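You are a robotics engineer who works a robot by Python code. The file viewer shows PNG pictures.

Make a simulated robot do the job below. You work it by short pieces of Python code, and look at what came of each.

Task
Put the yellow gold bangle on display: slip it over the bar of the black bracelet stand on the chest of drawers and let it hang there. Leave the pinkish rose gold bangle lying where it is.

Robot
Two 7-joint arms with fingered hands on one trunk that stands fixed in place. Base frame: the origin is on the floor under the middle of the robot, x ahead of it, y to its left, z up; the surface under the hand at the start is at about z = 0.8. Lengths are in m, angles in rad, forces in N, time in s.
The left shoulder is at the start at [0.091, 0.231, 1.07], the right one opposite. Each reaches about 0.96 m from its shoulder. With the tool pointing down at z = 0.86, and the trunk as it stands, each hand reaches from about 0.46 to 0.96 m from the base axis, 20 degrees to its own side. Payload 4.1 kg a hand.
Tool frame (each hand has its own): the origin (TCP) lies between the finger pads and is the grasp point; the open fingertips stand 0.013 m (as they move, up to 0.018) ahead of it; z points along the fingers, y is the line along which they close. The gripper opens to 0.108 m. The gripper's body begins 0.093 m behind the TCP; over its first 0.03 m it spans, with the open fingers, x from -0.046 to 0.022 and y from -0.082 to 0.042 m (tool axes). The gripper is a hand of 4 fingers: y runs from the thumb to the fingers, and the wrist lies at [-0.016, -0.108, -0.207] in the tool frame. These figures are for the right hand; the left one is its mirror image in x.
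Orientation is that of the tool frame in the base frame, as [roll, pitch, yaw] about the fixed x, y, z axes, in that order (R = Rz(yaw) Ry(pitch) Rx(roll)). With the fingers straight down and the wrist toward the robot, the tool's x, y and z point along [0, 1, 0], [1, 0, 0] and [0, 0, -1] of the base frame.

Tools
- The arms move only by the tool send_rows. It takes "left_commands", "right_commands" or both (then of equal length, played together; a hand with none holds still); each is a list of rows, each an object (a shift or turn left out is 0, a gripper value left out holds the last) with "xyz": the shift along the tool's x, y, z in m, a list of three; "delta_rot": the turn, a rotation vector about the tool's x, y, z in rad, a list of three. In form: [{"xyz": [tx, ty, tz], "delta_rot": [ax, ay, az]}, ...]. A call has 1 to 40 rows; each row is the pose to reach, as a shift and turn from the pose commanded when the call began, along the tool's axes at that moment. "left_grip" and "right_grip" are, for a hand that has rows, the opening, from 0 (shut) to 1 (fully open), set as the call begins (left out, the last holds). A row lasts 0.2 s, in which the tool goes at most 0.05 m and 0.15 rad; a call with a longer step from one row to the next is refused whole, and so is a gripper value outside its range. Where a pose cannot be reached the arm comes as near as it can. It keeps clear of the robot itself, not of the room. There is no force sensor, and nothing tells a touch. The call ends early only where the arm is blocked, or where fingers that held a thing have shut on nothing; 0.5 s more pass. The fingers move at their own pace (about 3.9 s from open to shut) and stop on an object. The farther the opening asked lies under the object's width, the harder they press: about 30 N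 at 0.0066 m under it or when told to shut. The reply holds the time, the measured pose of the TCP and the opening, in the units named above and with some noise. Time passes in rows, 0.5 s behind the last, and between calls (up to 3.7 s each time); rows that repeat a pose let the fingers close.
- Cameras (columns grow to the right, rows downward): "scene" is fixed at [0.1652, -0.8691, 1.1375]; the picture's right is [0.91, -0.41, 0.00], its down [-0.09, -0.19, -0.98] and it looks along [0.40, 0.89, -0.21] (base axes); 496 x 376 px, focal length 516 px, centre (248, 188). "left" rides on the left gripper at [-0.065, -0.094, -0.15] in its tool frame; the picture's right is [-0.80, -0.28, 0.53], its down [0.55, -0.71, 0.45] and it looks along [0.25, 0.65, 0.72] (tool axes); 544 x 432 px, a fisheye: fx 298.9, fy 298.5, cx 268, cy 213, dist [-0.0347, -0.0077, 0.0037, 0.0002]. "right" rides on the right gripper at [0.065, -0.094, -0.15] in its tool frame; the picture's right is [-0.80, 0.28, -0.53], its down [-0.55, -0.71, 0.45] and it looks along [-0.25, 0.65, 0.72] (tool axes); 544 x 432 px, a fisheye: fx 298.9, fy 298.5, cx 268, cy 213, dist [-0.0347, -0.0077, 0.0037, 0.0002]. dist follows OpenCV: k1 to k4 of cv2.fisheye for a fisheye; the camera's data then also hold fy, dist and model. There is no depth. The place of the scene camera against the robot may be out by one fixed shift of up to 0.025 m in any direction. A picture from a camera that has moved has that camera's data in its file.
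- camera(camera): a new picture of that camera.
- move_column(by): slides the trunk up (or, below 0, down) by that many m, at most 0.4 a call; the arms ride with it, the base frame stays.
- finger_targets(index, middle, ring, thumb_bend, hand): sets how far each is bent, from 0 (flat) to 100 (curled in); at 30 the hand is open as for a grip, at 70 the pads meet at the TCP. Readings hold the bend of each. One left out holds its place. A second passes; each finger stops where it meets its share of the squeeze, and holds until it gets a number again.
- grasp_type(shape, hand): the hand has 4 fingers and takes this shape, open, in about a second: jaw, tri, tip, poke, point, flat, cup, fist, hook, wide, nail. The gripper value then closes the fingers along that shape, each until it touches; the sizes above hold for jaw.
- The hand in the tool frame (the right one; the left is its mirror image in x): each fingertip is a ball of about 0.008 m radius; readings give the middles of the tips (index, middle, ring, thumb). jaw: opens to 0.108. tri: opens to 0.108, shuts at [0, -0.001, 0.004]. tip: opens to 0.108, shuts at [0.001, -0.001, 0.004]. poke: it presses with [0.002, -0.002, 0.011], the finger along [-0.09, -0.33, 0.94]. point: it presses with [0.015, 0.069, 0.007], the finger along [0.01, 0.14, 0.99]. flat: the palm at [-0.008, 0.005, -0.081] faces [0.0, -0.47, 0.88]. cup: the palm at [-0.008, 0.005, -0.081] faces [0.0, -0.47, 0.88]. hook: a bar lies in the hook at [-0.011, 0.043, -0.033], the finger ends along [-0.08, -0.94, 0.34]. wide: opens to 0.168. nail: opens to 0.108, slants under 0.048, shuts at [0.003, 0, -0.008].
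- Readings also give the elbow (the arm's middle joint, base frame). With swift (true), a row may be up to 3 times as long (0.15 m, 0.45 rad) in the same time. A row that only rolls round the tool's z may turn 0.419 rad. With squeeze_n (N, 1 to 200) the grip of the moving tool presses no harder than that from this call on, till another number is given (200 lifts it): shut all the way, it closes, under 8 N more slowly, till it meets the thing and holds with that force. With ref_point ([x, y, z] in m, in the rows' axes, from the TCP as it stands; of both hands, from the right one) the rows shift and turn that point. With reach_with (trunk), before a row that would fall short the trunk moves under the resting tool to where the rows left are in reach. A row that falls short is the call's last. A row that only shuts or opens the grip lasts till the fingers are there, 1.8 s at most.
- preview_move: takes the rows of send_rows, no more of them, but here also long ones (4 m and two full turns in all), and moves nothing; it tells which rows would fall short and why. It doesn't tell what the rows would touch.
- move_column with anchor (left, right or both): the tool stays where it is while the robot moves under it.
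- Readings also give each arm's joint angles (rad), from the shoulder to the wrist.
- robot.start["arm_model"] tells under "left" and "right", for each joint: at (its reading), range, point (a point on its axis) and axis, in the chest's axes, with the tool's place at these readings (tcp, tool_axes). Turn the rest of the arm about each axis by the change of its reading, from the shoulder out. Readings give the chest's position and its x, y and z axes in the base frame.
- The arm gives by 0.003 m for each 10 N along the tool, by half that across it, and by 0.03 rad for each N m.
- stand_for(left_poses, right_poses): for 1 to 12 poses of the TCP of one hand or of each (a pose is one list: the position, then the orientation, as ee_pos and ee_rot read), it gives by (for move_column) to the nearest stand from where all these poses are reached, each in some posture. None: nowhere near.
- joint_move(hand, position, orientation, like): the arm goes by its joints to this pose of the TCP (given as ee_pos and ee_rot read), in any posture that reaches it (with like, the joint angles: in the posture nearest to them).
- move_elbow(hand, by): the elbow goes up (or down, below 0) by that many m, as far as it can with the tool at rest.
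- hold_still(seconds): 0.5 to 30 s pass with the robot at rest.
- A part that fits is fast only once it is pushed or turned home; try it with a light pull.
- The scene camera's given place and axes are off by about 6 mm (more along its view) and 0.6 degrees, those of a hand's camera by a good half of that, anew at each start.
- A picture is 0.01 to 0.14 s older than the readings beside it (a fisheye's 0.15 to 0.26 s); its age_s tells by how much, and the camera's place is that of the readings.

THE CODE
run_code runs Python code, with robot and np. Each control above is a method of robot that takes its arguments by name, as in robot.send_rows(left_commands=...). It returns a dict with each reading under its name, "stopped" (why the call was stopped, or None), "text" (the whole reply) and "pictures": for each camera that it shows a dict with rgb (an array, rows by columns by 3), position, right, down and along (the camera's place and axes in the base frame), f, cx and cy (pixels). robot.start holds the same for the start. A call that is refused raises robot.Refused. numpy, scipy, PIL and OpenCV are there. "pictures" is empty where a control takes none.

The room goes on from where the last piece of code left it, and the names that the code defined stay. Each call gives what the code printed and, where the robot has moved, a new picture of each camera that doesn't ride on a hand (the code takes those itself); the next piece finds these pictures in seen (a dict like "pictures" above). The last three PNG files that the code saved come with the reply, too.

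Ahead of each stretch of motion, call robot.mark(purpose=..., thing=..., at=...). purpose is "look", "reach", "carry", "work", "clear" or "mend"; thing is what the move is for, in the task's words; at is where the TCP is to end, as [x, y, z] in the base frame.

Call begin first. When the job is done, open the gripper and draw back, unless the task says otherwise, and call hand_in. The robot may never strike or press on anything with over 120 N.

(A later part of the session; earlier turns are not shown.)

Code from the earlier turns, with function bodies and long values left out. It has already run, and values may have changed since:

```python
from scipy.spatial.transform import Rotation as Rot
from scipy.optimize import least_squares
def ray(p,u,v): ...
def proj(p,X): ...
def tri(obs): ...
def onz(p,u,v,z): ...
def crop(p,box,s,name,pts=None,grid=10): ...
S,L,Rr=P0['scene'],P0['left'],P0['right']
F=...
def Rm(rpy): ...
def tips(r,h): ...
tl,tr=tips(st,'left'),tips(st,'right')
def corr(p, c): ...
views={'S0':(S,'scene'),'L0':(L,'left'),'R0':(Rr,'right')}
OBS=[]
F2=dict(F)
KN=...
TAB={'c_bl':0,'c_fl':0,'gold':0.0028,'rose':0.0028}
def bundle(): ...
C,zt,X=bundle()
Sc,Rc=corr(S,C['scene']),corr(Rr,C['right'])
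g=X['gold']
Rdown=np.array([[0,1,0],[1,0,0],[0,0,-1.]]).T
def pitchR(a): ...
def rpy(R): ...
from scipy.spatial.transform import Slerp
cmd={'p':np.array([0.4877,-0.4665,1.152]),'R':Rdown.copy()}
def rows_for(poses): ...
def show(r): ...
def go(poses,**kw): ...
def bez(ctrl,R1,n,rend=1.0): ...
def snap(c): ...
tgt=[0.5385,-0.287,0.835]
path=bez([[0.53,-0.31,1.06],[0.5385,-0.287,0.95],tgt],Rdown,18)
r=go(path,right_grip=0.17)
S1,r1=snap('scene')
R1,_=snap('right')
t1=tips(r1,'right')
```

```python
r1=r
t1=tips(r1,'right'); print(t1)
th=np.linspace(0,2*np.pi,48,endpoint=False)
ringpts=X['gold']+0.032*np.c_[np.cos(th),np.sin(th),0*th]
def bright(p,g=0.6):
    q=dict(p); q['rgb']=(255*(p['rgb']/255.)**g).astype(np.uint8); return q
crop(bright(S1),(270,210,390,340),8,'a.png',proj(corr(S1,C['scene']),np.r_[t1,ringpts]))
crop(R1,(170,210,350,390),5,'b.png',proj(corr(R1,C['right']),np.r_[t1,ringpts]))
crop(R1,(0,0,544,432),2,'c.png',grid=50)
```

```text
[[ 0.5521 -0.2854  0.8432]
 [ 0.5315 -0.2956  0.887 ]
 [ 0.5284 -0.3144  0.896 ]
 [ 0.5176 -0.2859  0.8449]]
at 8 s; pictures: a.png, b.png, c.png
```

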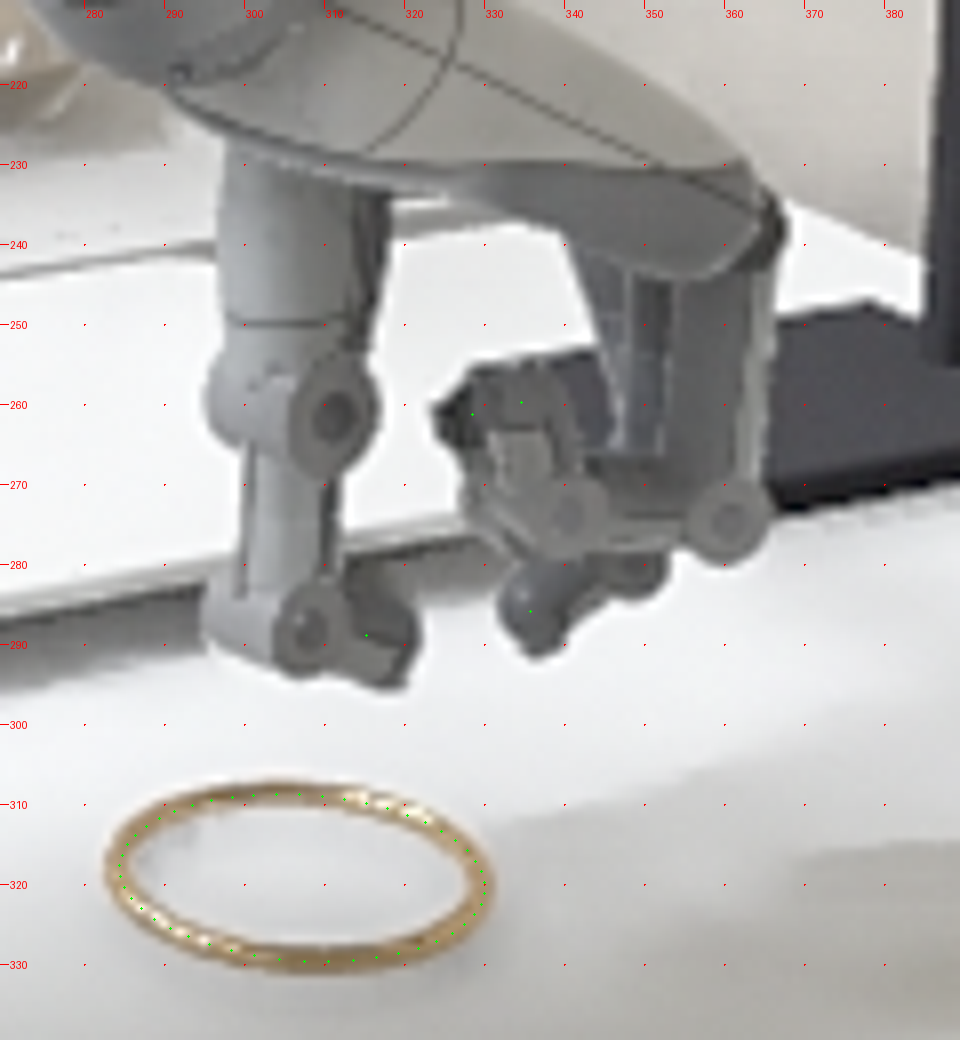

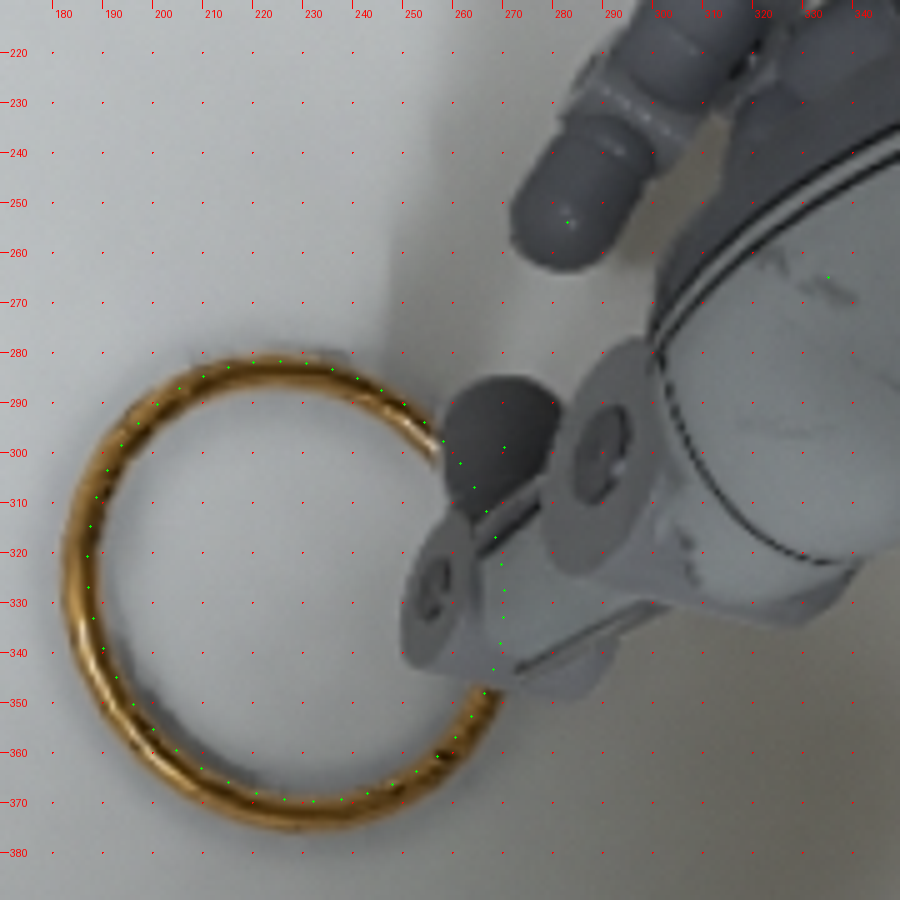

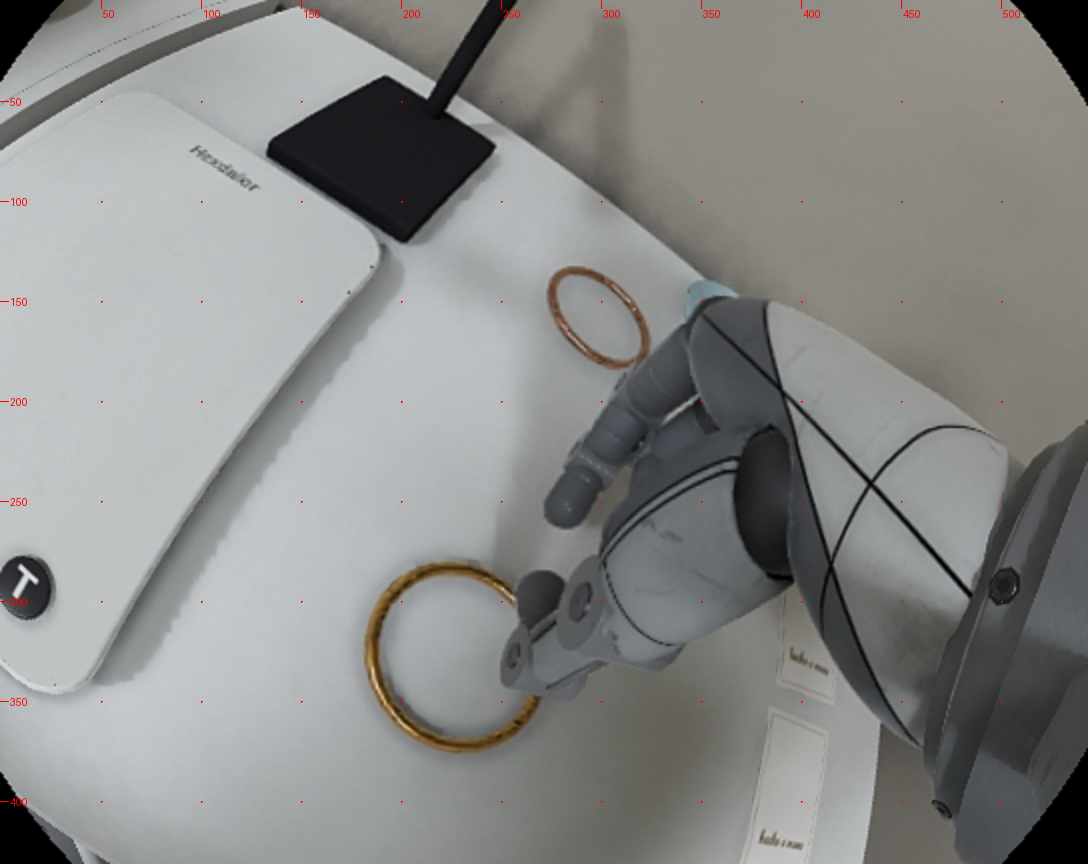

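```python
def goldmask(p,box,thr=25):
    a=p['rgb'].astype(int); m=(a[...,0]-a[...,2]>thr); x0,y0,x1,y1=box
    v,u=np.nonzero(m); k=(u>=x0)&(u<x1)&(v>=y0)&(v<y1); return np.c_[u[k],v[k]].astype(float)
def fitflat(p,uv,z):
    Q=np.array([onz(p,u,v,z)[:2] for u,v in uv])
    s=least_squares(lambda x:np.linalg.norm(Q-x[:2],axis=1)-x[2],[*Q.mean(0),.032])
    return s.x,np.percentile(s.fun,[1,99])
R1c=corr(R1,C['right'])
f,w=fitflat(R1c,goldmask(R1,(175,275,272,380),30),X['gold'][2]); print(f,w)
uvg=proj(R1c,[f[0],f[1],X['gold'][2]])[0]
print(fitflat(Rc,goldmask(Rr,(50,240,100,290)),X['gold'][2]))
print(fitflat(Sc,goldmask(S,(275,303,340,335)),X['gold'][2]))
f2,w=fitflat(R1c,goldmask(R1,(268,128,326,186),25),X['gold'][2]); print(f2,w)
uvr=proj(R1c,[f2[0],f2[1],X['gold'][2]])[0]
views['R1']=(R1,'right')
OBS+=[('gold','R1',uvg,.7),('rose','R1',uvr,.7),('b_bl','R1',(192.5,37.3),.8),('b_br','R1',(247,72.5),.8),('logo','R1',(112,84),1.2)]
KN+=[('R1',t1[0],(282.5,253),1.2),('S0',t1[0],(336.5,285.3),1.0)]
C,zt,X=bundle()
print(robot.preview_move(right_commands=[{'xyz':[0,0,0]}])['text'])
```

```text
[ 0.5045 -0.2847  0.0323] [-0.0026  0.0026]
(array([ 0.5068, -0.2846,  0.0319]), array([-0.0031,  0.0028]))
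(array([ 0.5061, -0.2844,  0.032 ]), array([-0.0046,  0.0048]))
[ 0.7082 -0.2897  0.0326] [-0.0034  0.0036]
cost 34.266866485055225 78 zt 0.7982486675640131 0.00106374221104453
scene [-0.0156  0.0001 -0.0014 -0.0044  0.0082  0.0007]
left [-0.0006  0.0011  0.0003 -0.0015  0.0023  0.0022]
right [-0.003  -0.0037 -0.0038  0.0035 -0.0068  0.003 ]
b_bl [ 0.7801 -0.095   0.8102] [0.0016 0.0011 0.0014]
b_br [ 0.7803 -0.1819  0.8095] [0.0015 0.001  0.0013]
b_fl [ 0.6609 -0.0952  0.8082] [0.0013 0.0011 0.0015]
b_fr [ 0.6619 -0.1826  0.8097] [0.0013 0.0011 0.0014]
back [ 0.7718 -0.139   0.97  ] [0.0013 0.001  0.0011]
bowl [0.659  0.1788 0.8219] [0.0016 0.0017 0.0022]
c_bl [0.8338 0.0222 0.7982] [0.0019 0.0014 0.0012]
c_fl [0.3819 0.0192 0.7984] [0.0013 0.0014 0.0012]
disp [ 0.444  -0.0992  0.817 ] [0.0012 0.0013 0.0015]
gold [ 0.5049 -0.2853  0.8009] [0.0008 0.0007 0.0011]
logo [ 0.6201 -0.0979  0.8174] [0.0012 0.001  0.0014]
o_br [0.8343 0.0417 0.7991] [0.002  0.0015 0.0019]
rose [ 0.7072 -0.2896  0.8011] [0.0012 0.0008 0.001 ]
tip [ 0.6304 -0.1398  0.9701] [0.001 0.001 0.001]
every row is in reach
right fingertips at the last pose, as now bent (base frame): [[0.553, -0.285, 0.843], [0.532, -0.296, 0.887], [0.529, -0.314, 0.896], [0.518, -0.286, 0.845]]
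at 8 s; pictures: scene
```

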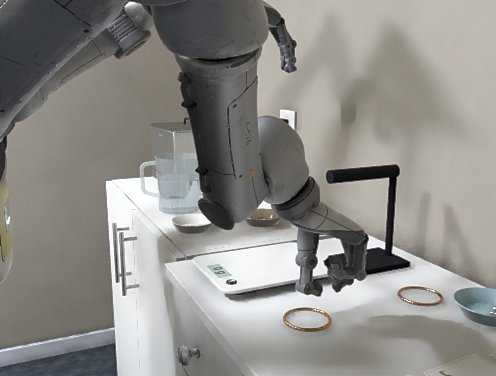

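```python
cmd['p']=np.array([0.5357,-0.2869,0.836])
robot.mark(purpose='reach',thing='yellow gold bangle',at=[0.5372,-0.2873,0.7975])
path=[([0.5365,-0.2871,0.828],Rdown),([0.5372,-0.2873,0.816],Rdown),([0.5372,-0.2873,0.806],Rdown),([0.5372,-0.2873,0.8005],Rdown),([0.5372,-0.2873,0.7975],Rdown)]
r=go(path)
def look(r,sbox,rbox,extra=None,ss=8,rs=5):
    s,_=snap('scene'); h,_=snap('right'); s=corr(s,C['scene']); h=corr(h,C['right'])
    t=tips(r,'right')[[0,3]]
    if extra is not None: t=np.r_[t,extra]
    crop(bright(s),sbox,ss,'a.png',proj(s,t)); crop(bright(h,.8),rbox,rs,'b.png',proj(h,t))
    return s,h
S2,R2=look(r,(275,275,365,340),(195,225,325,355),ss=11,rs=7)
```

```text
{'stopped': None, 'time': 9.4, 'right_ee_pos': [0.5373, -0.2873, 0.8002], 'right_ee_rot': [3.141, -0.002, 1.569], 'right_finger_gap': 0.0183, 'right_shape': 'nail', 'right_bend': [71.0, 93.0, 95.0, 29.0], 'right_fingertips': [[0.0014, 0.0159, -0.0087], [-0.0086, -0.0039, -0.0509], [-0.0274, -0.0069, -0.0599], [0.001, -0.0177, -0.0088]], 'right_joint angles': [-1.058, 2.459, 0.564, 2.307, 0.487, -0.681, 1.984], 'right_elbow': [0.2639, -0.5035, 1.227]}
at 9 s; pictures: scene, a.png, b.png
```

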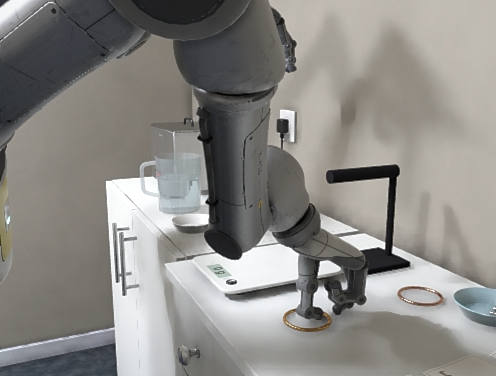

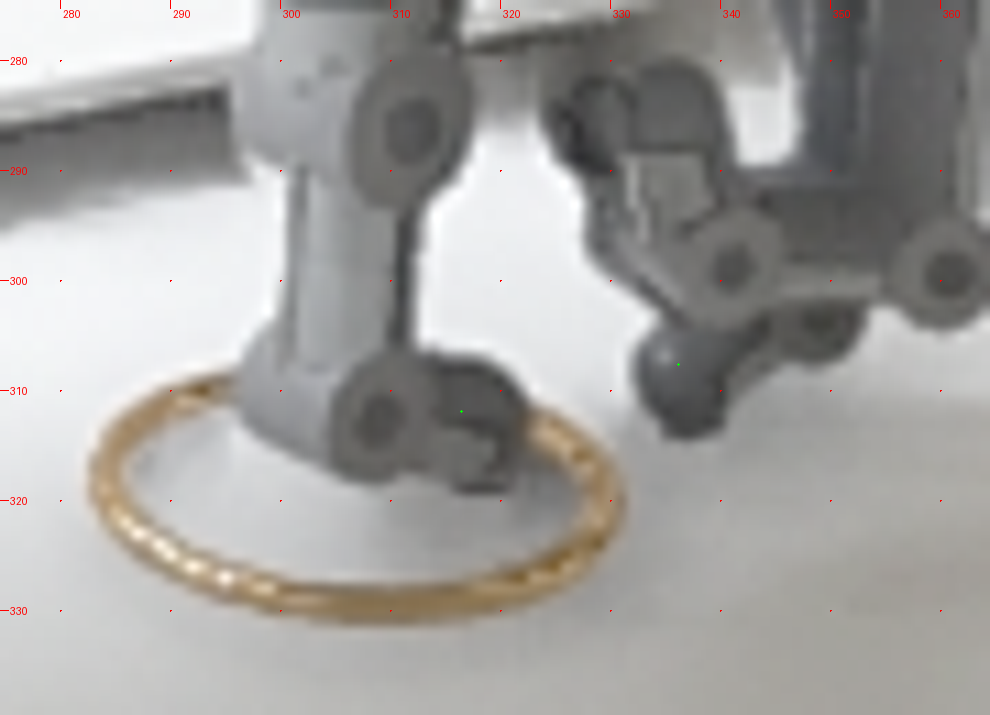

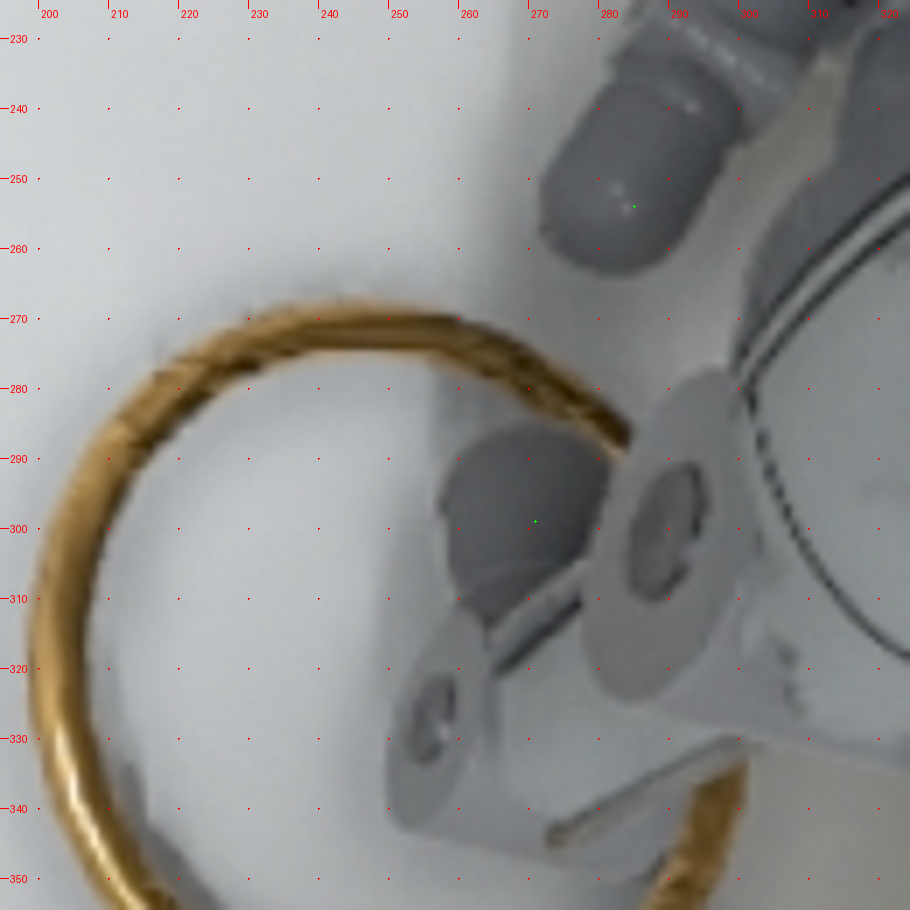

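```python
robot.mark(purpose='reach',thing='yellow gold bangle',at=[0.5372,-0.2873,0.7987])
r=go([([0.5372,-0.2873,0.7987],Rdown)]*6,right_grip=0.0,squeeze_n=5)
S3,R3=look(r,(275,275,365,340),(195,225,325,355),ss=11,rs=7)
```

```text
{'stopped': None, 'time': 11.1, 'right_ee_pos': [0.5391, -0.2877, 0.8021], 'right_ee_rot': [3.141, -0.002, 1.569], 'right_finger_gap': 0.0002, 'right_shape': 'nail', 'right_bend': [73.0, 96.0, 98.0, 27.0], 'right_fingertips': [[0.0032, 0.0082, -0.0067], [-0.0086, -0.0038, -0.0559], [-0.0266, -0.0062, -0.0649], [0.0028, -0.0054, -0.008]], 'right_joint angles': [-1.056, 2.459, 0.564, 2.307, 0.49, -0.679, 1.984], 'right_elbow': [0.2598, -0.5034, 1.2267]}
at 11 s; pictures: scene, a.png, b.png
```

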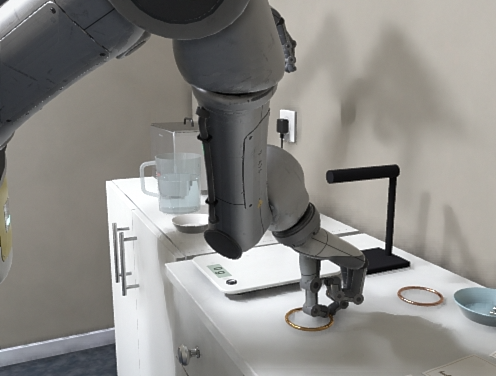

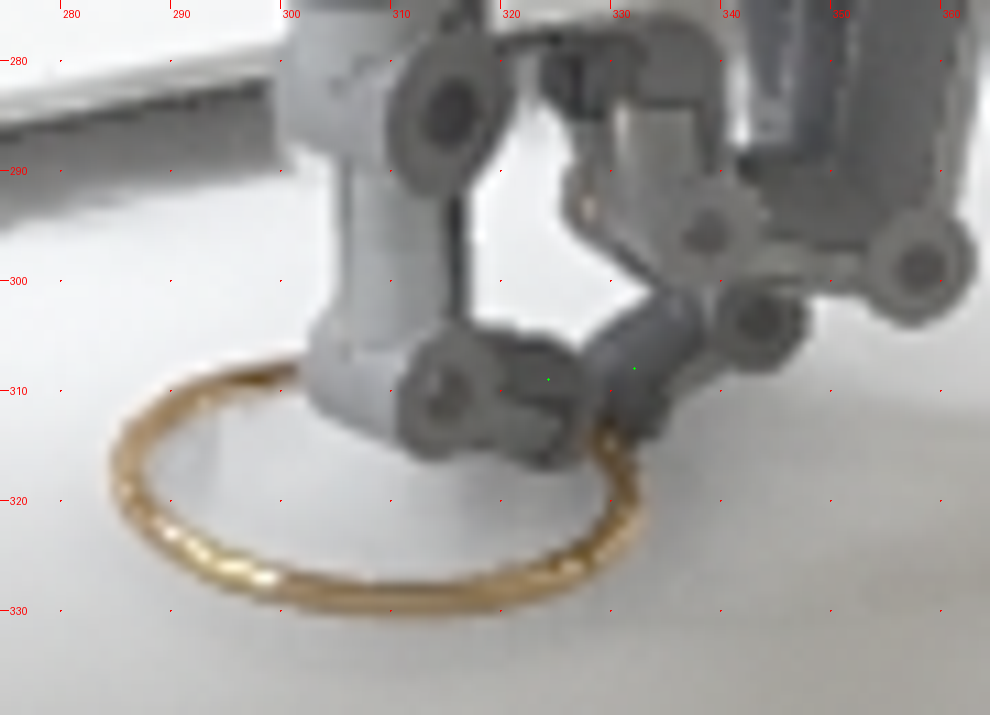

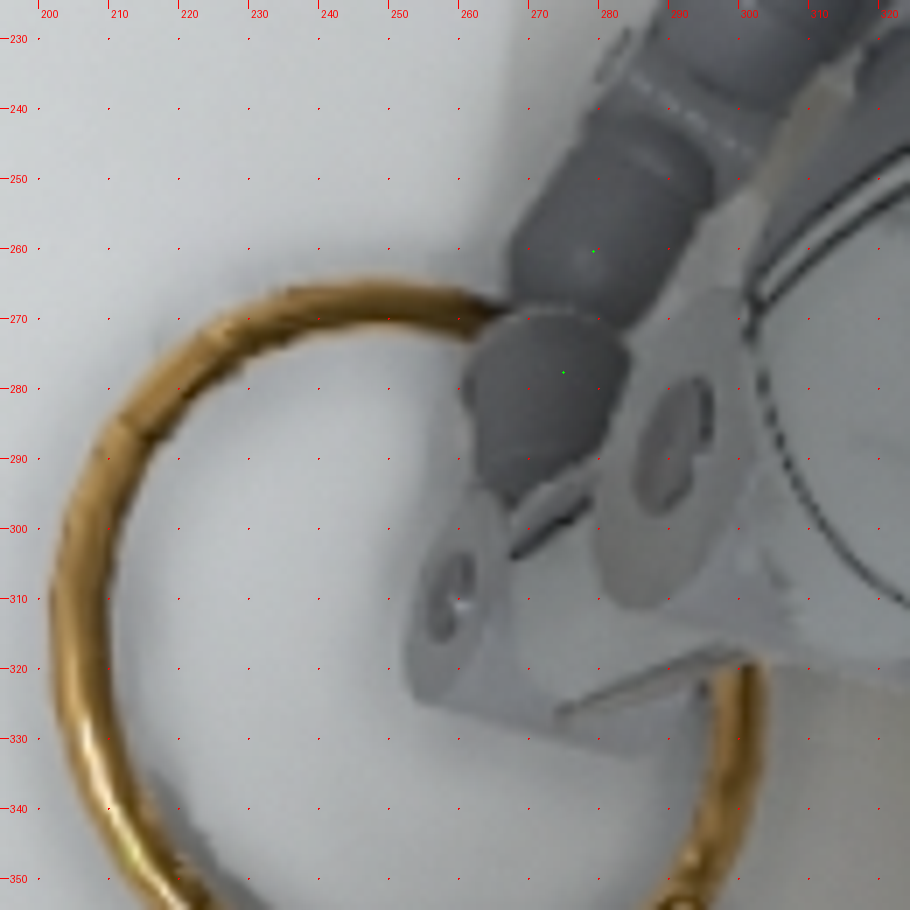

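```python
robot.mark(purpose='carry',thing='yellow gold bangle',at=[0.5372,-0.2873,0.829])
r=go([([0.5372,-0.2873,z],Rdown) for z in (0.805,0.813,0.821,0.829)])
S4,R4=look(r,(275,265,365,340),(175,225,325,385),ss=11,rs=6)
```

```text
{'stopped': None, 'time': 12.3, 'right_ee_pos': [0.5387, -0.2873, 0.8306], 'right_ee_rot': [-3.14, -0.002, 1.571], 'right_finger_gap': 0.0002, 'right_shape': 'nail', 'right_bend': [73.0, 100.0, 100.0, 27.0], 'right_fingertips': [[0.0032, 0.0082, -0.0067], [-0.0094, -0.0027, -0.0617], [-0.0262, -0.0052, -0.0694], [0.0022, -0.0066, -0.0074]], 'right_joint angles': [-0.939, 2.442, 0.529, 2.339, 0.604, -0.668, 1.909], 'right_elbow': [0.2464, -0.5033, 1.2498]}
at 12 s; pictures: scene, a.png, b.png
```

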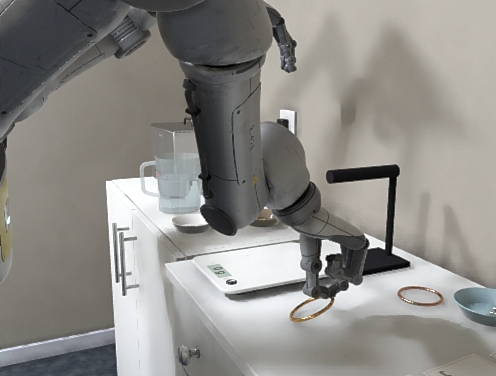

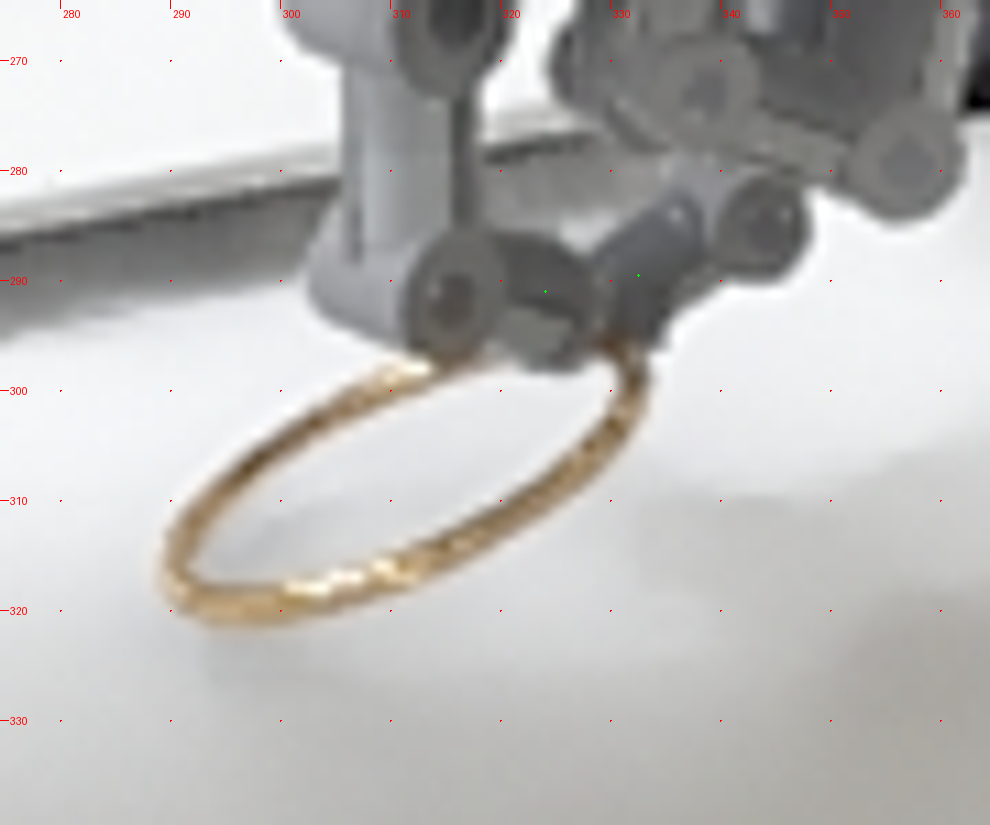

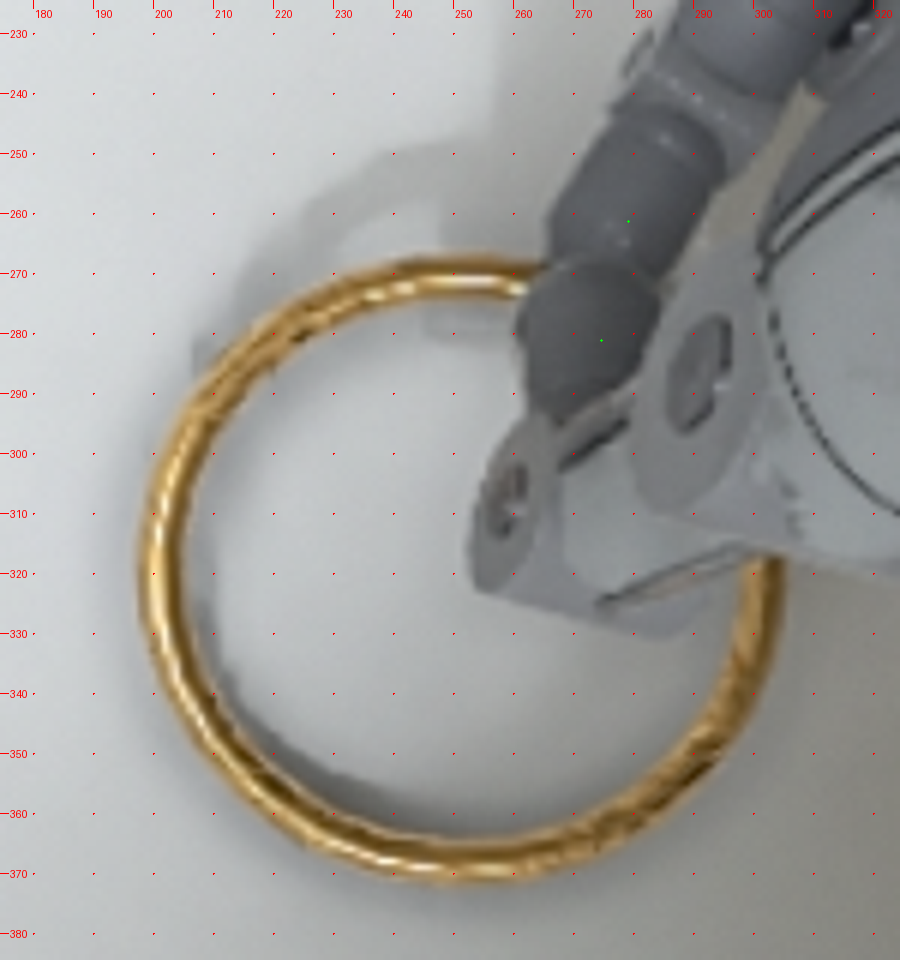

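```python
def fitring(ims,c0,n0,R=0.0322):
    rays=[[ray(p,u,v) for u,v in uv] for p,uv in ims]
    th=np.linspace(0,2*np.pi,360,endpoint=False)
    n0=np.array(n0,float);n0/=np.linalg.norm(n0); a=np.cross(n0,[0.1,1,0.05]);a/=np.linalg.norm(a);b=np.cross(n0,a)
    from scipy.spatial import cKDTree
    def circ(x):
        Q=Rot.from_rotvec(x[3]*a+x[4]*b)
        return x[:3]+R*Q.apply(np.outer(np.cos(th),a)+np.outer(np.sin(th),b)),Q.apply(n0)
    def res(x):
        P,_=circ(x);out=[]
        for p,uv in ims:
            q=proj(p,P);d,i=cKDTree(q).query(uv);t=q[(i+1)%360]-q[i-1];t/=np.linalg.norm(t,axis=1)[:,None]
            e=uv-q[i];out.append((e[:,0]*t[:,1]-e[:,1]*t[:,0])/np.sqrt(len(uv)))
        return np.concatenate(out)
    s=least_squares(res,np.r_[c0,0,0],x_scale=[.001,.001,.001,.03,.03])
    P,n=circ(s.x);return s.x[:3],n,P[::10],np.sqrt(2*s.cost)
c,n,P,e=fitring([(S4,goldmask(S4,(280,290,340,330))),(R4,goldmask(R4,(190,260,310,380),35))],[.51,-.285,.815],[-.45,0,.9])
print(c,n,e,'top',P[np.argmax(P[:,2])],'low',P[np.argmin(P[:,2])])
robot.mark(purpose='carry',thing='yellow gold bangle',at=[0.5372,-0.2873,0.885])
r=go([([0.5372,-0.2873,z],Rdown) for z in (0.836,0.844,0.851,0.857,0.861,0.864,0.867,0.871,0.877,0.885)])
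S5,R5=look(r,(285,230,375,330),(195,225,345,375),ss=9,rs=6)
```

```text
[ 0.5103 -0.2881  0.8186] [-0.3457  0.2802  0.8955] 2.515363005452872 top [ 0.5323 -0.3068  0.8329] low [ 0.4883 -0.2695  0.8043]
{'stopped': None, 'time': 14.7, 'right_ee_pos': [0.5377, -0.2881, 0.886], 'right_ee_rot': [3.141, -0.002, 1.571], 'right_finger_gap': 0.0002, 'right_shape': 'nail', 'right_bend': [73.0, 100.0, 100.0, 27.0], 'right_fingertips': [[0.0032, 0.0082, -0.0067], [-0.0094, -0.0027, -0.0617], [-0.0262, -0.0052, -0.0694], [0.0013, -0.0058, -0.0074]], 'right_joint angles': [-0.724, 2.403, 0.496, 2.381, 0.873, -0.674, 1.721], 'right_elbow': [0.2156, -0.5052, 1.2749]}
at 15 s; pictures: scene, a.png, b.png
```

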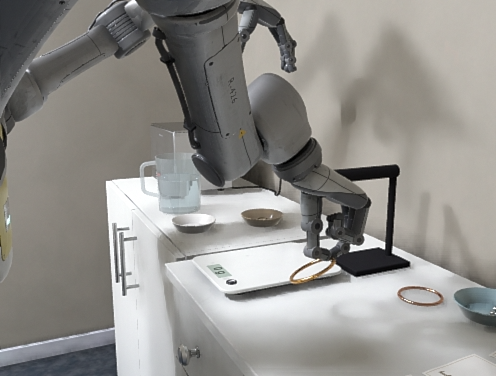

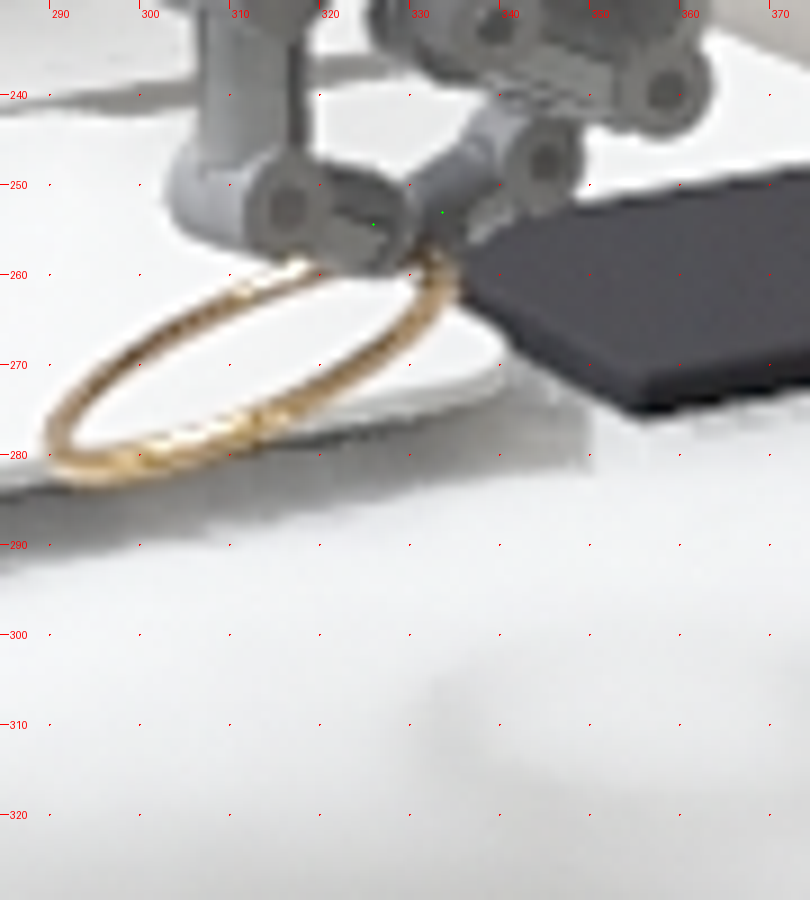

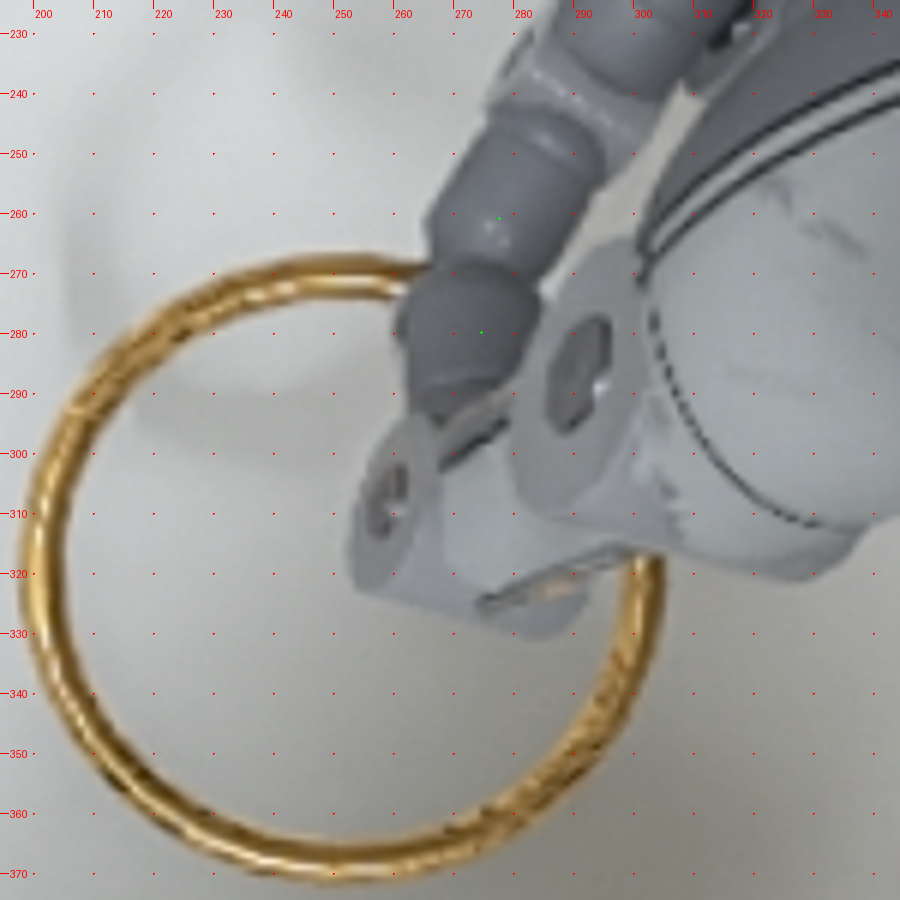

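```python
from scipy import ndimage
def gm(p,box,thr=25,minsz=40):
    a=p['rgb'].astype(int); m=(a[...,0]-a[...,2]>thr); x0,y0,x1,y1=box
    k=np.zeros_like(m);k[y0:y1,x0:x1]=1;m&=k
    m=ndimage.binary_closing(m,np.ones((3,3)))
    l,nn=ndimage.label(m,np.ones((3,3)));sz=ndimage.sum(m,l,range(1,nn+1))
    m=np.isin(l,1+np.nonzero(sz>=minsz)[0]);v,u=np.nonzero(m);return np.c_[u,v].astype(float)
r5=r
ims=[(S5,gm(S5,(285,250,340,290),25,10)),(R5,gm(R5,(190,260,310,380),35))]
for n0 in ([-.45,0,.9],[-.45,.2,.9],[-.45,-.2,.9]):
    c,n,P,e=fitring(ims,[.51,-.285,.873],n0); print(c,n,e)
Rt=Rm(r5['right_ee_rot']);pt=np.array(r5['right_ee_pos'])
print('tool',Rt.T@(c-pt),Rt.T@n)
Pt=(P-pt)@Rt;print(Pt[np.argsort(np.linalg.norm(Pt-[.003,0,0],axis=1))[:3]])
crop(bright(S5),(280,190,375,300),9,'a.png',proj(S5,P));crop(bright(R5,.8),(195,225,345,375),6,'b.png',proj(R5,P))
L5,_=snap('left');L5=corr(L5,C['left']);crop(L5,(0,0,544,432),2,'c.png',proj(L5,P),grid=50)
```

```text
[ 0.5081 -0.2894  0.8756] [-0.3499  0.273   0.8961] 2.5090433017880254
[ 0.5081 -0.2894  0.8756] [-0.3499  0.2729  0.8962] 2.5090391324757313
[ 0.5081 -0.2894  0.8756] [-0.3498  0.2729  0.8962] 2.5090396024250916
tool [-0.0013 -0.0296  0.0104] [ 0.2748 -0.3493 -0.8958]
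[[ 0.0005  0.0005 -0.0008]
 [ 0.0059  0.0003  0.0009]
 [-0.0049 -0.0002 -0.0022]]
at 15 s; pictures: a.png, b.png, c.png
```

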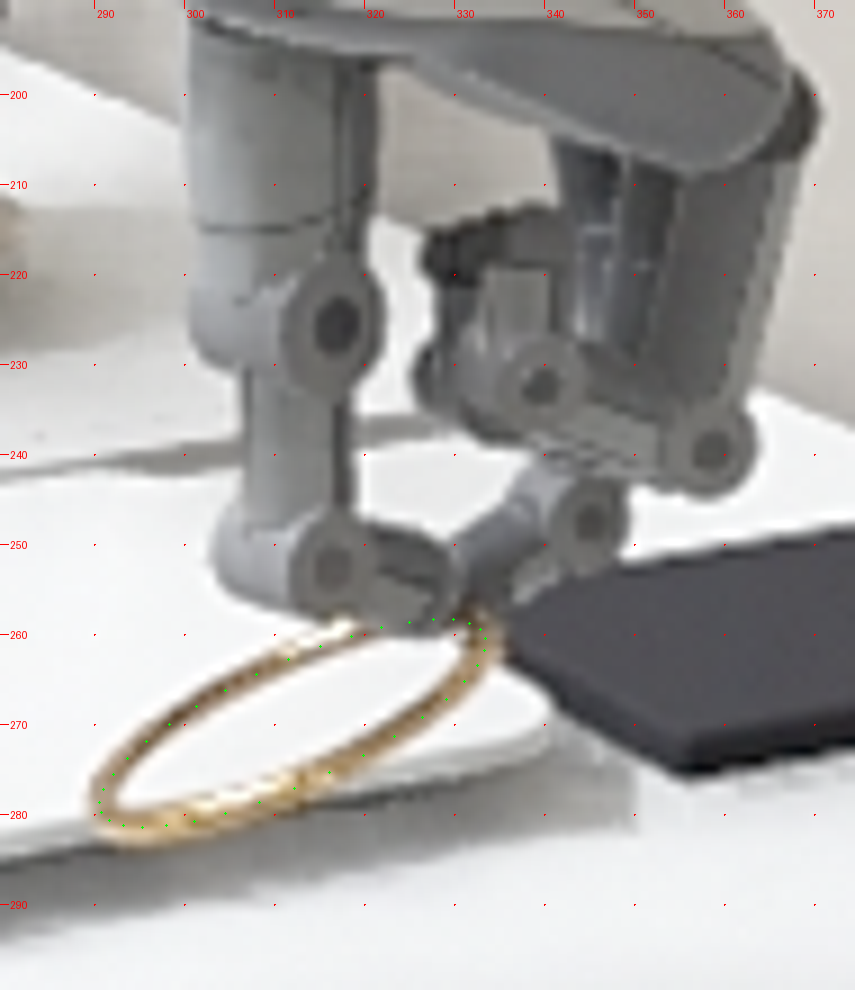

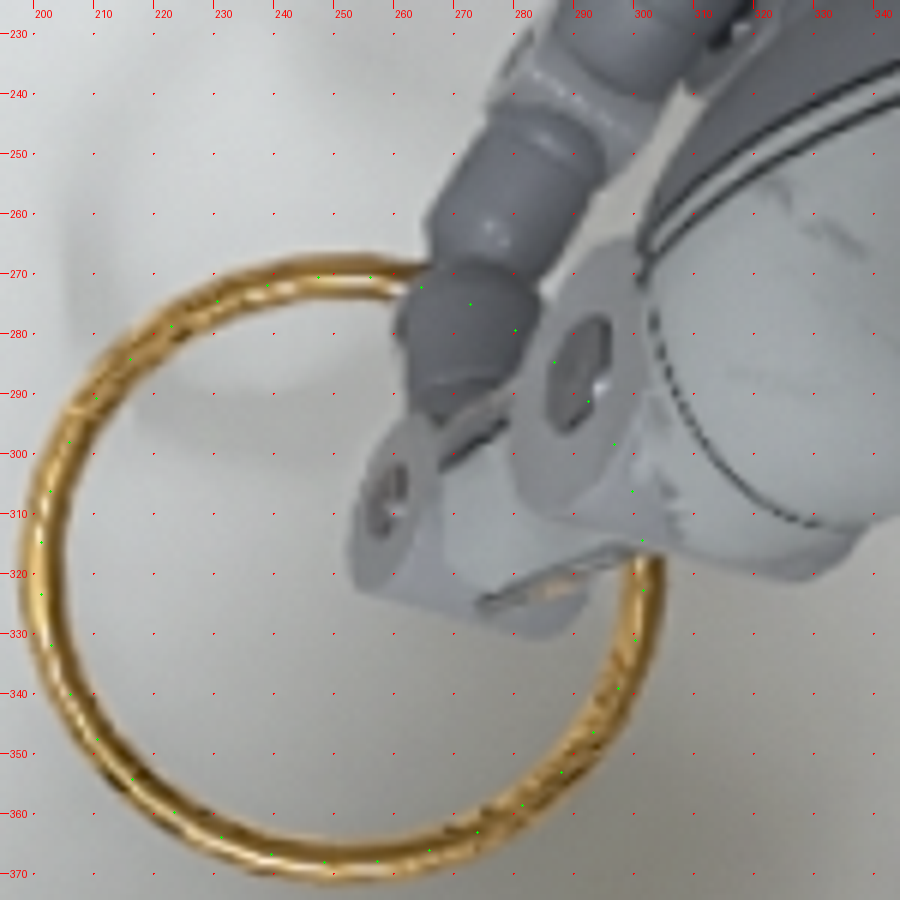

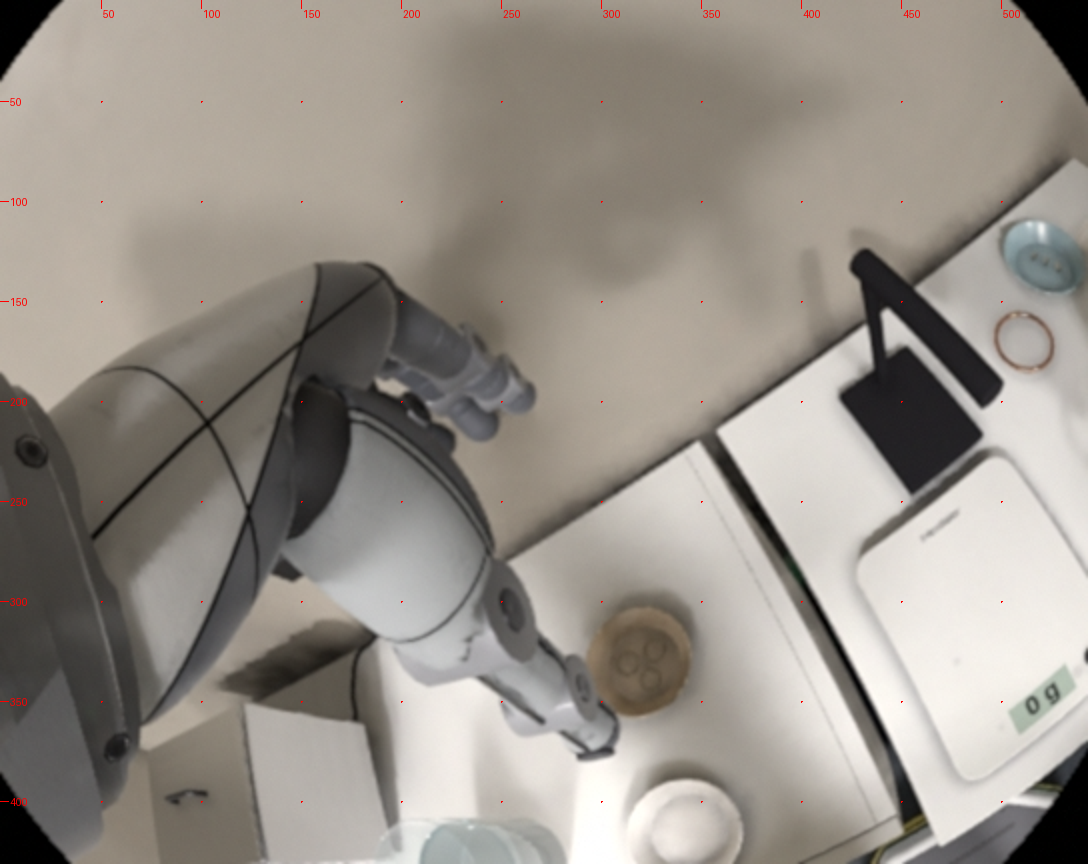

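```python
def ontoolx(p,u,v,x):
    o,d=ray(p,u,v);o=Rt.T@(o-pt);d=Rt.T@d;return o+d*(x-o[0])/d[0]
for x in (-.008,-.011): print('near',ontoolx(S5,316.3,252.8,x),ontoolx(S5,317,226,x-.003))
for x in (.010,.013): print('far',ontoolx(R5,259,308,x),ontoolx(R5,291,286.5,x))
# far faces by their silhouette in the scene picture
print('far tri',Rt.T@(tri([(S5,307.3,251.2),(R5,259,308)])[0]-pt),Rt.T@(tri([(S5,306,223.5),(R5,291,286.5)])[0]-pt))
ct=Rt.T@(c-pt);nt=Rt.T@n
def circle(c,n,N=72,R=.0322):
    a=np.cross(n,[1,0.01,0.02]);a/=np.linalg.norm(a);b=np.cross(n,a);t=np.linspace(0,2*np.pi,N,endpoint=False)
    return c+R*(np.outer(np.cos(t),a)+np.outer(np.sin(t),b))
```

```text
near [-0.008  -0.0276 -0.016 ] [-0.011  -0.0297 -0.0549]
near [-0.011  -0.0295 -0.0172] [-0.014  -0.0316 -0.056 ]
far [ 0.01   -0.0329 -0.0183] [ 0.01   -0.0273 -0.0452]
far [ 0.013  -0.036  -0.0251] [ 0.013  -0.0307 -0.0506]
far tri [ 0.0083 -0.0314 -0.0139] [ 0.0139 -0.0317 -0.052 ]
at 15 s; pictures: none, as the robot has not moved
```

```python
def cyl(a,b,r,N=16,M=6):
    a=np.array(a);b=np.array(b);n=(b-a)/np.linalg.norm(b-a)
    u=np.cross(n,[0.3,.9,.1]);u/=np.linalg.norm(u);v=np.cross(n,u);t=np.linspace(0,2*np.pi,N,endpoint=False)
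    return np.concatenate([a+(b-a)*s+r*(np.outer(np.cos(t),u)+np.outer(np.sin(t),v)) for s in np.linspace(0,1,M)])
TH=np.concatenate([cyl([-.012,-.030,-.017],[.009,-.0315,-.014],.008),cyl([-.014,-.0316,-.056],[.014,-.0317,-.052],.0115),
 cyl([0,-.031,-.016],[0,-.031,-.054],.0085),cyl([0,-.031,-.016],[.002,-.006,-.0074],.0085),cyl([0,-.031,-.054],[0,-.034,-.11],.016),cyl([-.02,-.056,-.14],[.01,-.056,-.14],.02)])
from scipy.optimize import minimize
def clear(u,q,ct,nt,depth=.07):
    ring=circle(ct,nt)
    def dist(P):
        w=P-q;s=w@u;rad=np.linalg.norm(w-np.outer(s,u),axis=1)-.0112
        ax=np.maximum(-s-depth,0);return np.where(ax>0,np.hypot(np.maximum(rad,0),ax),rad)
    return dist(ring).min()-.0026,dist(TH).min()
def best(R,ct,nt):
    u=R.T@np.array([1,0,0.]);a=np.cross(nt,[1,0,0]);a/=np.linalg.norm(a);b=np.cross(nt,a)
    g=[(min(clear(u,ct+i*a+j*b,ct,nt)),i,j) for i in np.arange(-.018,.0181,.001) for j in np.arange(-.012,.0121,.001)]
    m,i,j=max(g);q=ct+i*a+j*b;return m,q
def HR(p,y,rl=0): return Rot.from_rotvec([np.radians(rl),0,0]).as_matrix()@Rot.from_rotvec([0,0,np.radians(y)]).as_matrix()@pitchR(np.radians(p))
for p in (30,40,45,50,60):
    print(p,[(y,round(best(HR(p,y),ct,nt)[0]*1000,1)) for y in (0,10,15,20,30)])
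```

```text
30 [(0, np.float64(6.4)), (10, np.float64(6.8)), (15, np.float64(6.6)), (20, np.float64(6.5)), (30, np.float64(6.9))]
40 [(0, np.float64(6.8)), (10, np.float64(6.6)), (15, np.float64(6.8)), (20, np.float64(6.8)), (30, np.float64(6.5))]
45 [(0, np.float64(6.4)), (10, np.float64(6.6)), (15, np.float64(6.6)), (20, np.float64(6.4)), (30, np.float64(6.2))]
50 [(0, np.float64(6.2)), (10, np.float64(6.2)), (15, np.float64(6.1)), (20, np.float64(6.0)), (30, np.float64(5.8))]
60 [(0, np.float64(5.2)), (10, np.float64(5.1)), (15, np.float64(4.9)), (20, np.float64(4.8)), (30, np.float64(4.9))]
at 15 s; pictures: none, as the robot has not moved
```

```python
Rin=HR(38,10);m,q=best(Rin,ct,nt);print(m,q,Rin@q,Rin@nt)
bar=X['tip'].copy()
pre=bar+[-.035,0,0]-Rin@q;print(pre)
path=bez([[0.5372,-0.27,0.96],[0.555,pre[1]-.01,pre[2]],pre],Rin,18)
ins=[(pre+[d,0,0],Rin) for d in (.03,.06,.09)]
print(robot.preview_move(right_commands=rows_for(path+ins+[(pre+[.09,0,0],Rdown)]))['text'])
for p,R in path: 
    pts=p+np.r_[circle(ct,nt),[[0,.045,-.03],[0,.028,-.012],[0,0.01,0]]]@R.T
    w=pts-bar;print(p,round(np.hypot(np.maximum(np.hypot(w[:,1],w[:,2])-.011,0),np.maximum(-w[:,0],0)).min(),3))
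```

```text
0.006858180750066263 [-0.0032 -0.0373  0.0128] [-0.0206 -0.0069 -0.033 ] [-0.8619  0.1271  0.4909]
[ 0.6161 -0.1329  1.0031]
right hand would fall short: row 19, 20, 21, 22 (row 19: joint 1, 2 at its end (1 is at the shoulder); short by 0.009 m and 0.0 rad; another posture of the arm reaches the last pose; with reach_with the robot looks for a place from which the rows are in reach)
right fingertips at the last pose, as now bent (base frame): [[0.715, -0.13, 1.01], [0.704, -0.142, 1.065], [0.702, -0.16, 1.072], [0.701, -0.13, 1.011]]
[ 0.5372 -0.2868  0.887 ] 0.153
[ 0.5373 -0.2851  0.8926] 0.15
[ 0.5375 -0.2817  0.9011] 0.144
[ 0.5381 -0.276   0.9118] 0.136
[ 0.5393 -0.2673  0.924 ] 0.126
[ 0.5412 -0.2557  0.9367] 0.115
[ 0.5442 -0.2413  0.9494] 0.103
[ 0.5483 -0.2248  0.9614] 0.091
[ 0.5537 -0.2074  0.9722] 0.08
[ 0.5604 -0.1901  0.9814] 0.068
[ 0.5682 -0.1741  0.9889] 0.059
[ 0.5769 -0.1604  0.9946] 0.051
[ 0.586  -0.1496  0.9986] 0.043
[ 0.595  -0.1419  1.001 ] 0.037
[ 0.6032 -0.137   1.0024] 0.033
[ 0.6099 -0.1344  1.0029] 0.031
[ 0.6144 -0.1332  1.0031] 0.029
[ 0.6161 -0.1329  1.0031] 0.028
at 15 s; pictures: scene
```

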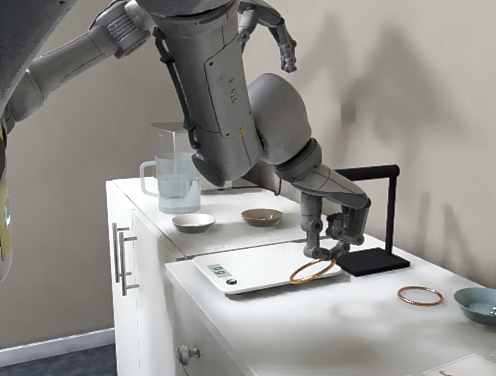

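```python
AM=robot.start['arm_model']['right']
def fk(qj,chest=np.array([0.0043,-0.0016,1.0428])):
    R=np.eye(3);t=np.zeros(3);pts=[]
    for i in range(7):
        P_=np.array(AM['point'][i]);pts.append(R@P_+t)
        Q=Rot.from_rotvec(np.array(AM['axis'][i])*(qj[i]-AM['at'][i])).as_matrix()
        t=R@(P_-Q@P_)+t;R=R@Q
    return R@np.array(AM['tcp'])+t+chest,R@np.array(AM['tool_axes']).T,np.array(pts)+chest
q5=np.array(r5['right_joint angles']);print(r5['chest position'],r5['trunk travel left (down, up)'],fk(q5,np.array(r5['chest position'])))
for p_,y_,rl in [(38,20,0),(38,30,0),(32,30,0),(38,10,15),(38,20,15),(38,30,15),(32,40,0)]:
    R_=HR(p_,y_,rl);m,q=best(R_,ct,nt);pre=bar+[-.035,0,0]-R_@q
    path=bez([[0.5372,-0.27,0.96],[0.555,pre[1]-.01,pre[2]],pre],R_,18)
    ins=[(pre+[d,0,0],R_) for d in (.03,.06,.09)]
    print(p_,y_,rl,round(m,4),R_@q,robot.preview_move(right_commands=rows_for(path+ins+[(pre+[.09,0,0],HR(10,y_))]))['text'].split('\n')[0])
```

```text
[0.0033, -0.0008, 1.0438] [-0.55, 0.39] (array([ 0.5342, -0.2866,  0.8918]), array([[-0.0002,  1.    ,  0.0068],
       [ 1.    ,  0.0002, -0.0002],
       [-0.0002,  0.0068, -1.    ]]), array([[ 0.0698, -0.1651,  1.0445],
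       [ 0.0554, -0.2371,  1.0497],
       [ 0.0938, -0.3186,  1.121 ],
       [ 0.2127, -0.5042,  1.2767],
       [ 0.2836, -0.4511,  1.211 ],
       [ 0.4245, -0.3029,  1.0979],
       [ 0.458 , -0.3028,  1.0543]]))
38 20 0 0.0065 [-0.0188 -0.0133 -0.0326] right hand would fall short: row 21, 22 (row 21: joint 1, 2 at its end (1 is at the shoulder); short by 0.032 m and 0.0 rad; another posture of the arm reaches the last pose; with reach_with the robot looks for a place from which the rows are in reach)
38 30 0 0.0068 [-0.0172 -0.0147 -0.0337] right hand would fall short: row 21, 22 (row 21: joint 1, 2 at its end (1 is at the shoulder); short by 0.015 m and 0.0 rad; another posture of the arm reaches the last pose; with reach_with the robot looks for a place from which the rows are in reach)
32 30 0 0.0066 [-0.0193 -0.0171 -0.0302] right hand would fall short: row 21, 22 (row 21: joint 1, 2 at its end (1 is at the shoulder); short by 0.021 m and 0.0 rad; another posture of the arm reaches the last pose; with reach_with the robot looks for a place from which the rows are in reach)
38 10 15 0.0069 [-0.0206  0.0019 -0.0337] right hand would fall short: row 21, 22 (row 21: joint 1, 2 at its end (1 is at the shoulder); short by 0.031 m and 0.0 rad; another posture of the arm reaches the last pose; with reach_with the robot looks for a place from which the rows are in reach)
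38 20 15 0.0065 [-0.0188 -0.0044 -0.0349] right hand would fall short: row 21, 22 (row 21: joint 1, 2 at its end (1 is at the shoulder); short by 0.015 m and 0.0 rad; another posture of the arm reaches the last pose; with reach_with the robot looks for a place from which the rows are in reach)
38 30 15 0.0068 [-0.0172 -0.0055 -0.0364] right hand would fall short: row 20, 21, 22 (row 20: joint 1, 7 at its end (1 is at the shoulder); short by 0.021 m and 0.0 rad; another posture of the arm reaches the last pose; with reach_with the robot looks for a place from which the rows are in reach)
32 40 0 0.0069 [-0.0147 -0.0228 -0.0297] right hand would fall short: row 20, 21, 22 (row 20: joint 1 at its end (1 is at the shoulder); short by 0.023 m and 0.0 rad; another posture of the arm reaches the last pose; with reach_with the robot looks for a place from which the rows are in reach)
at 15 s; pictures: scene
```

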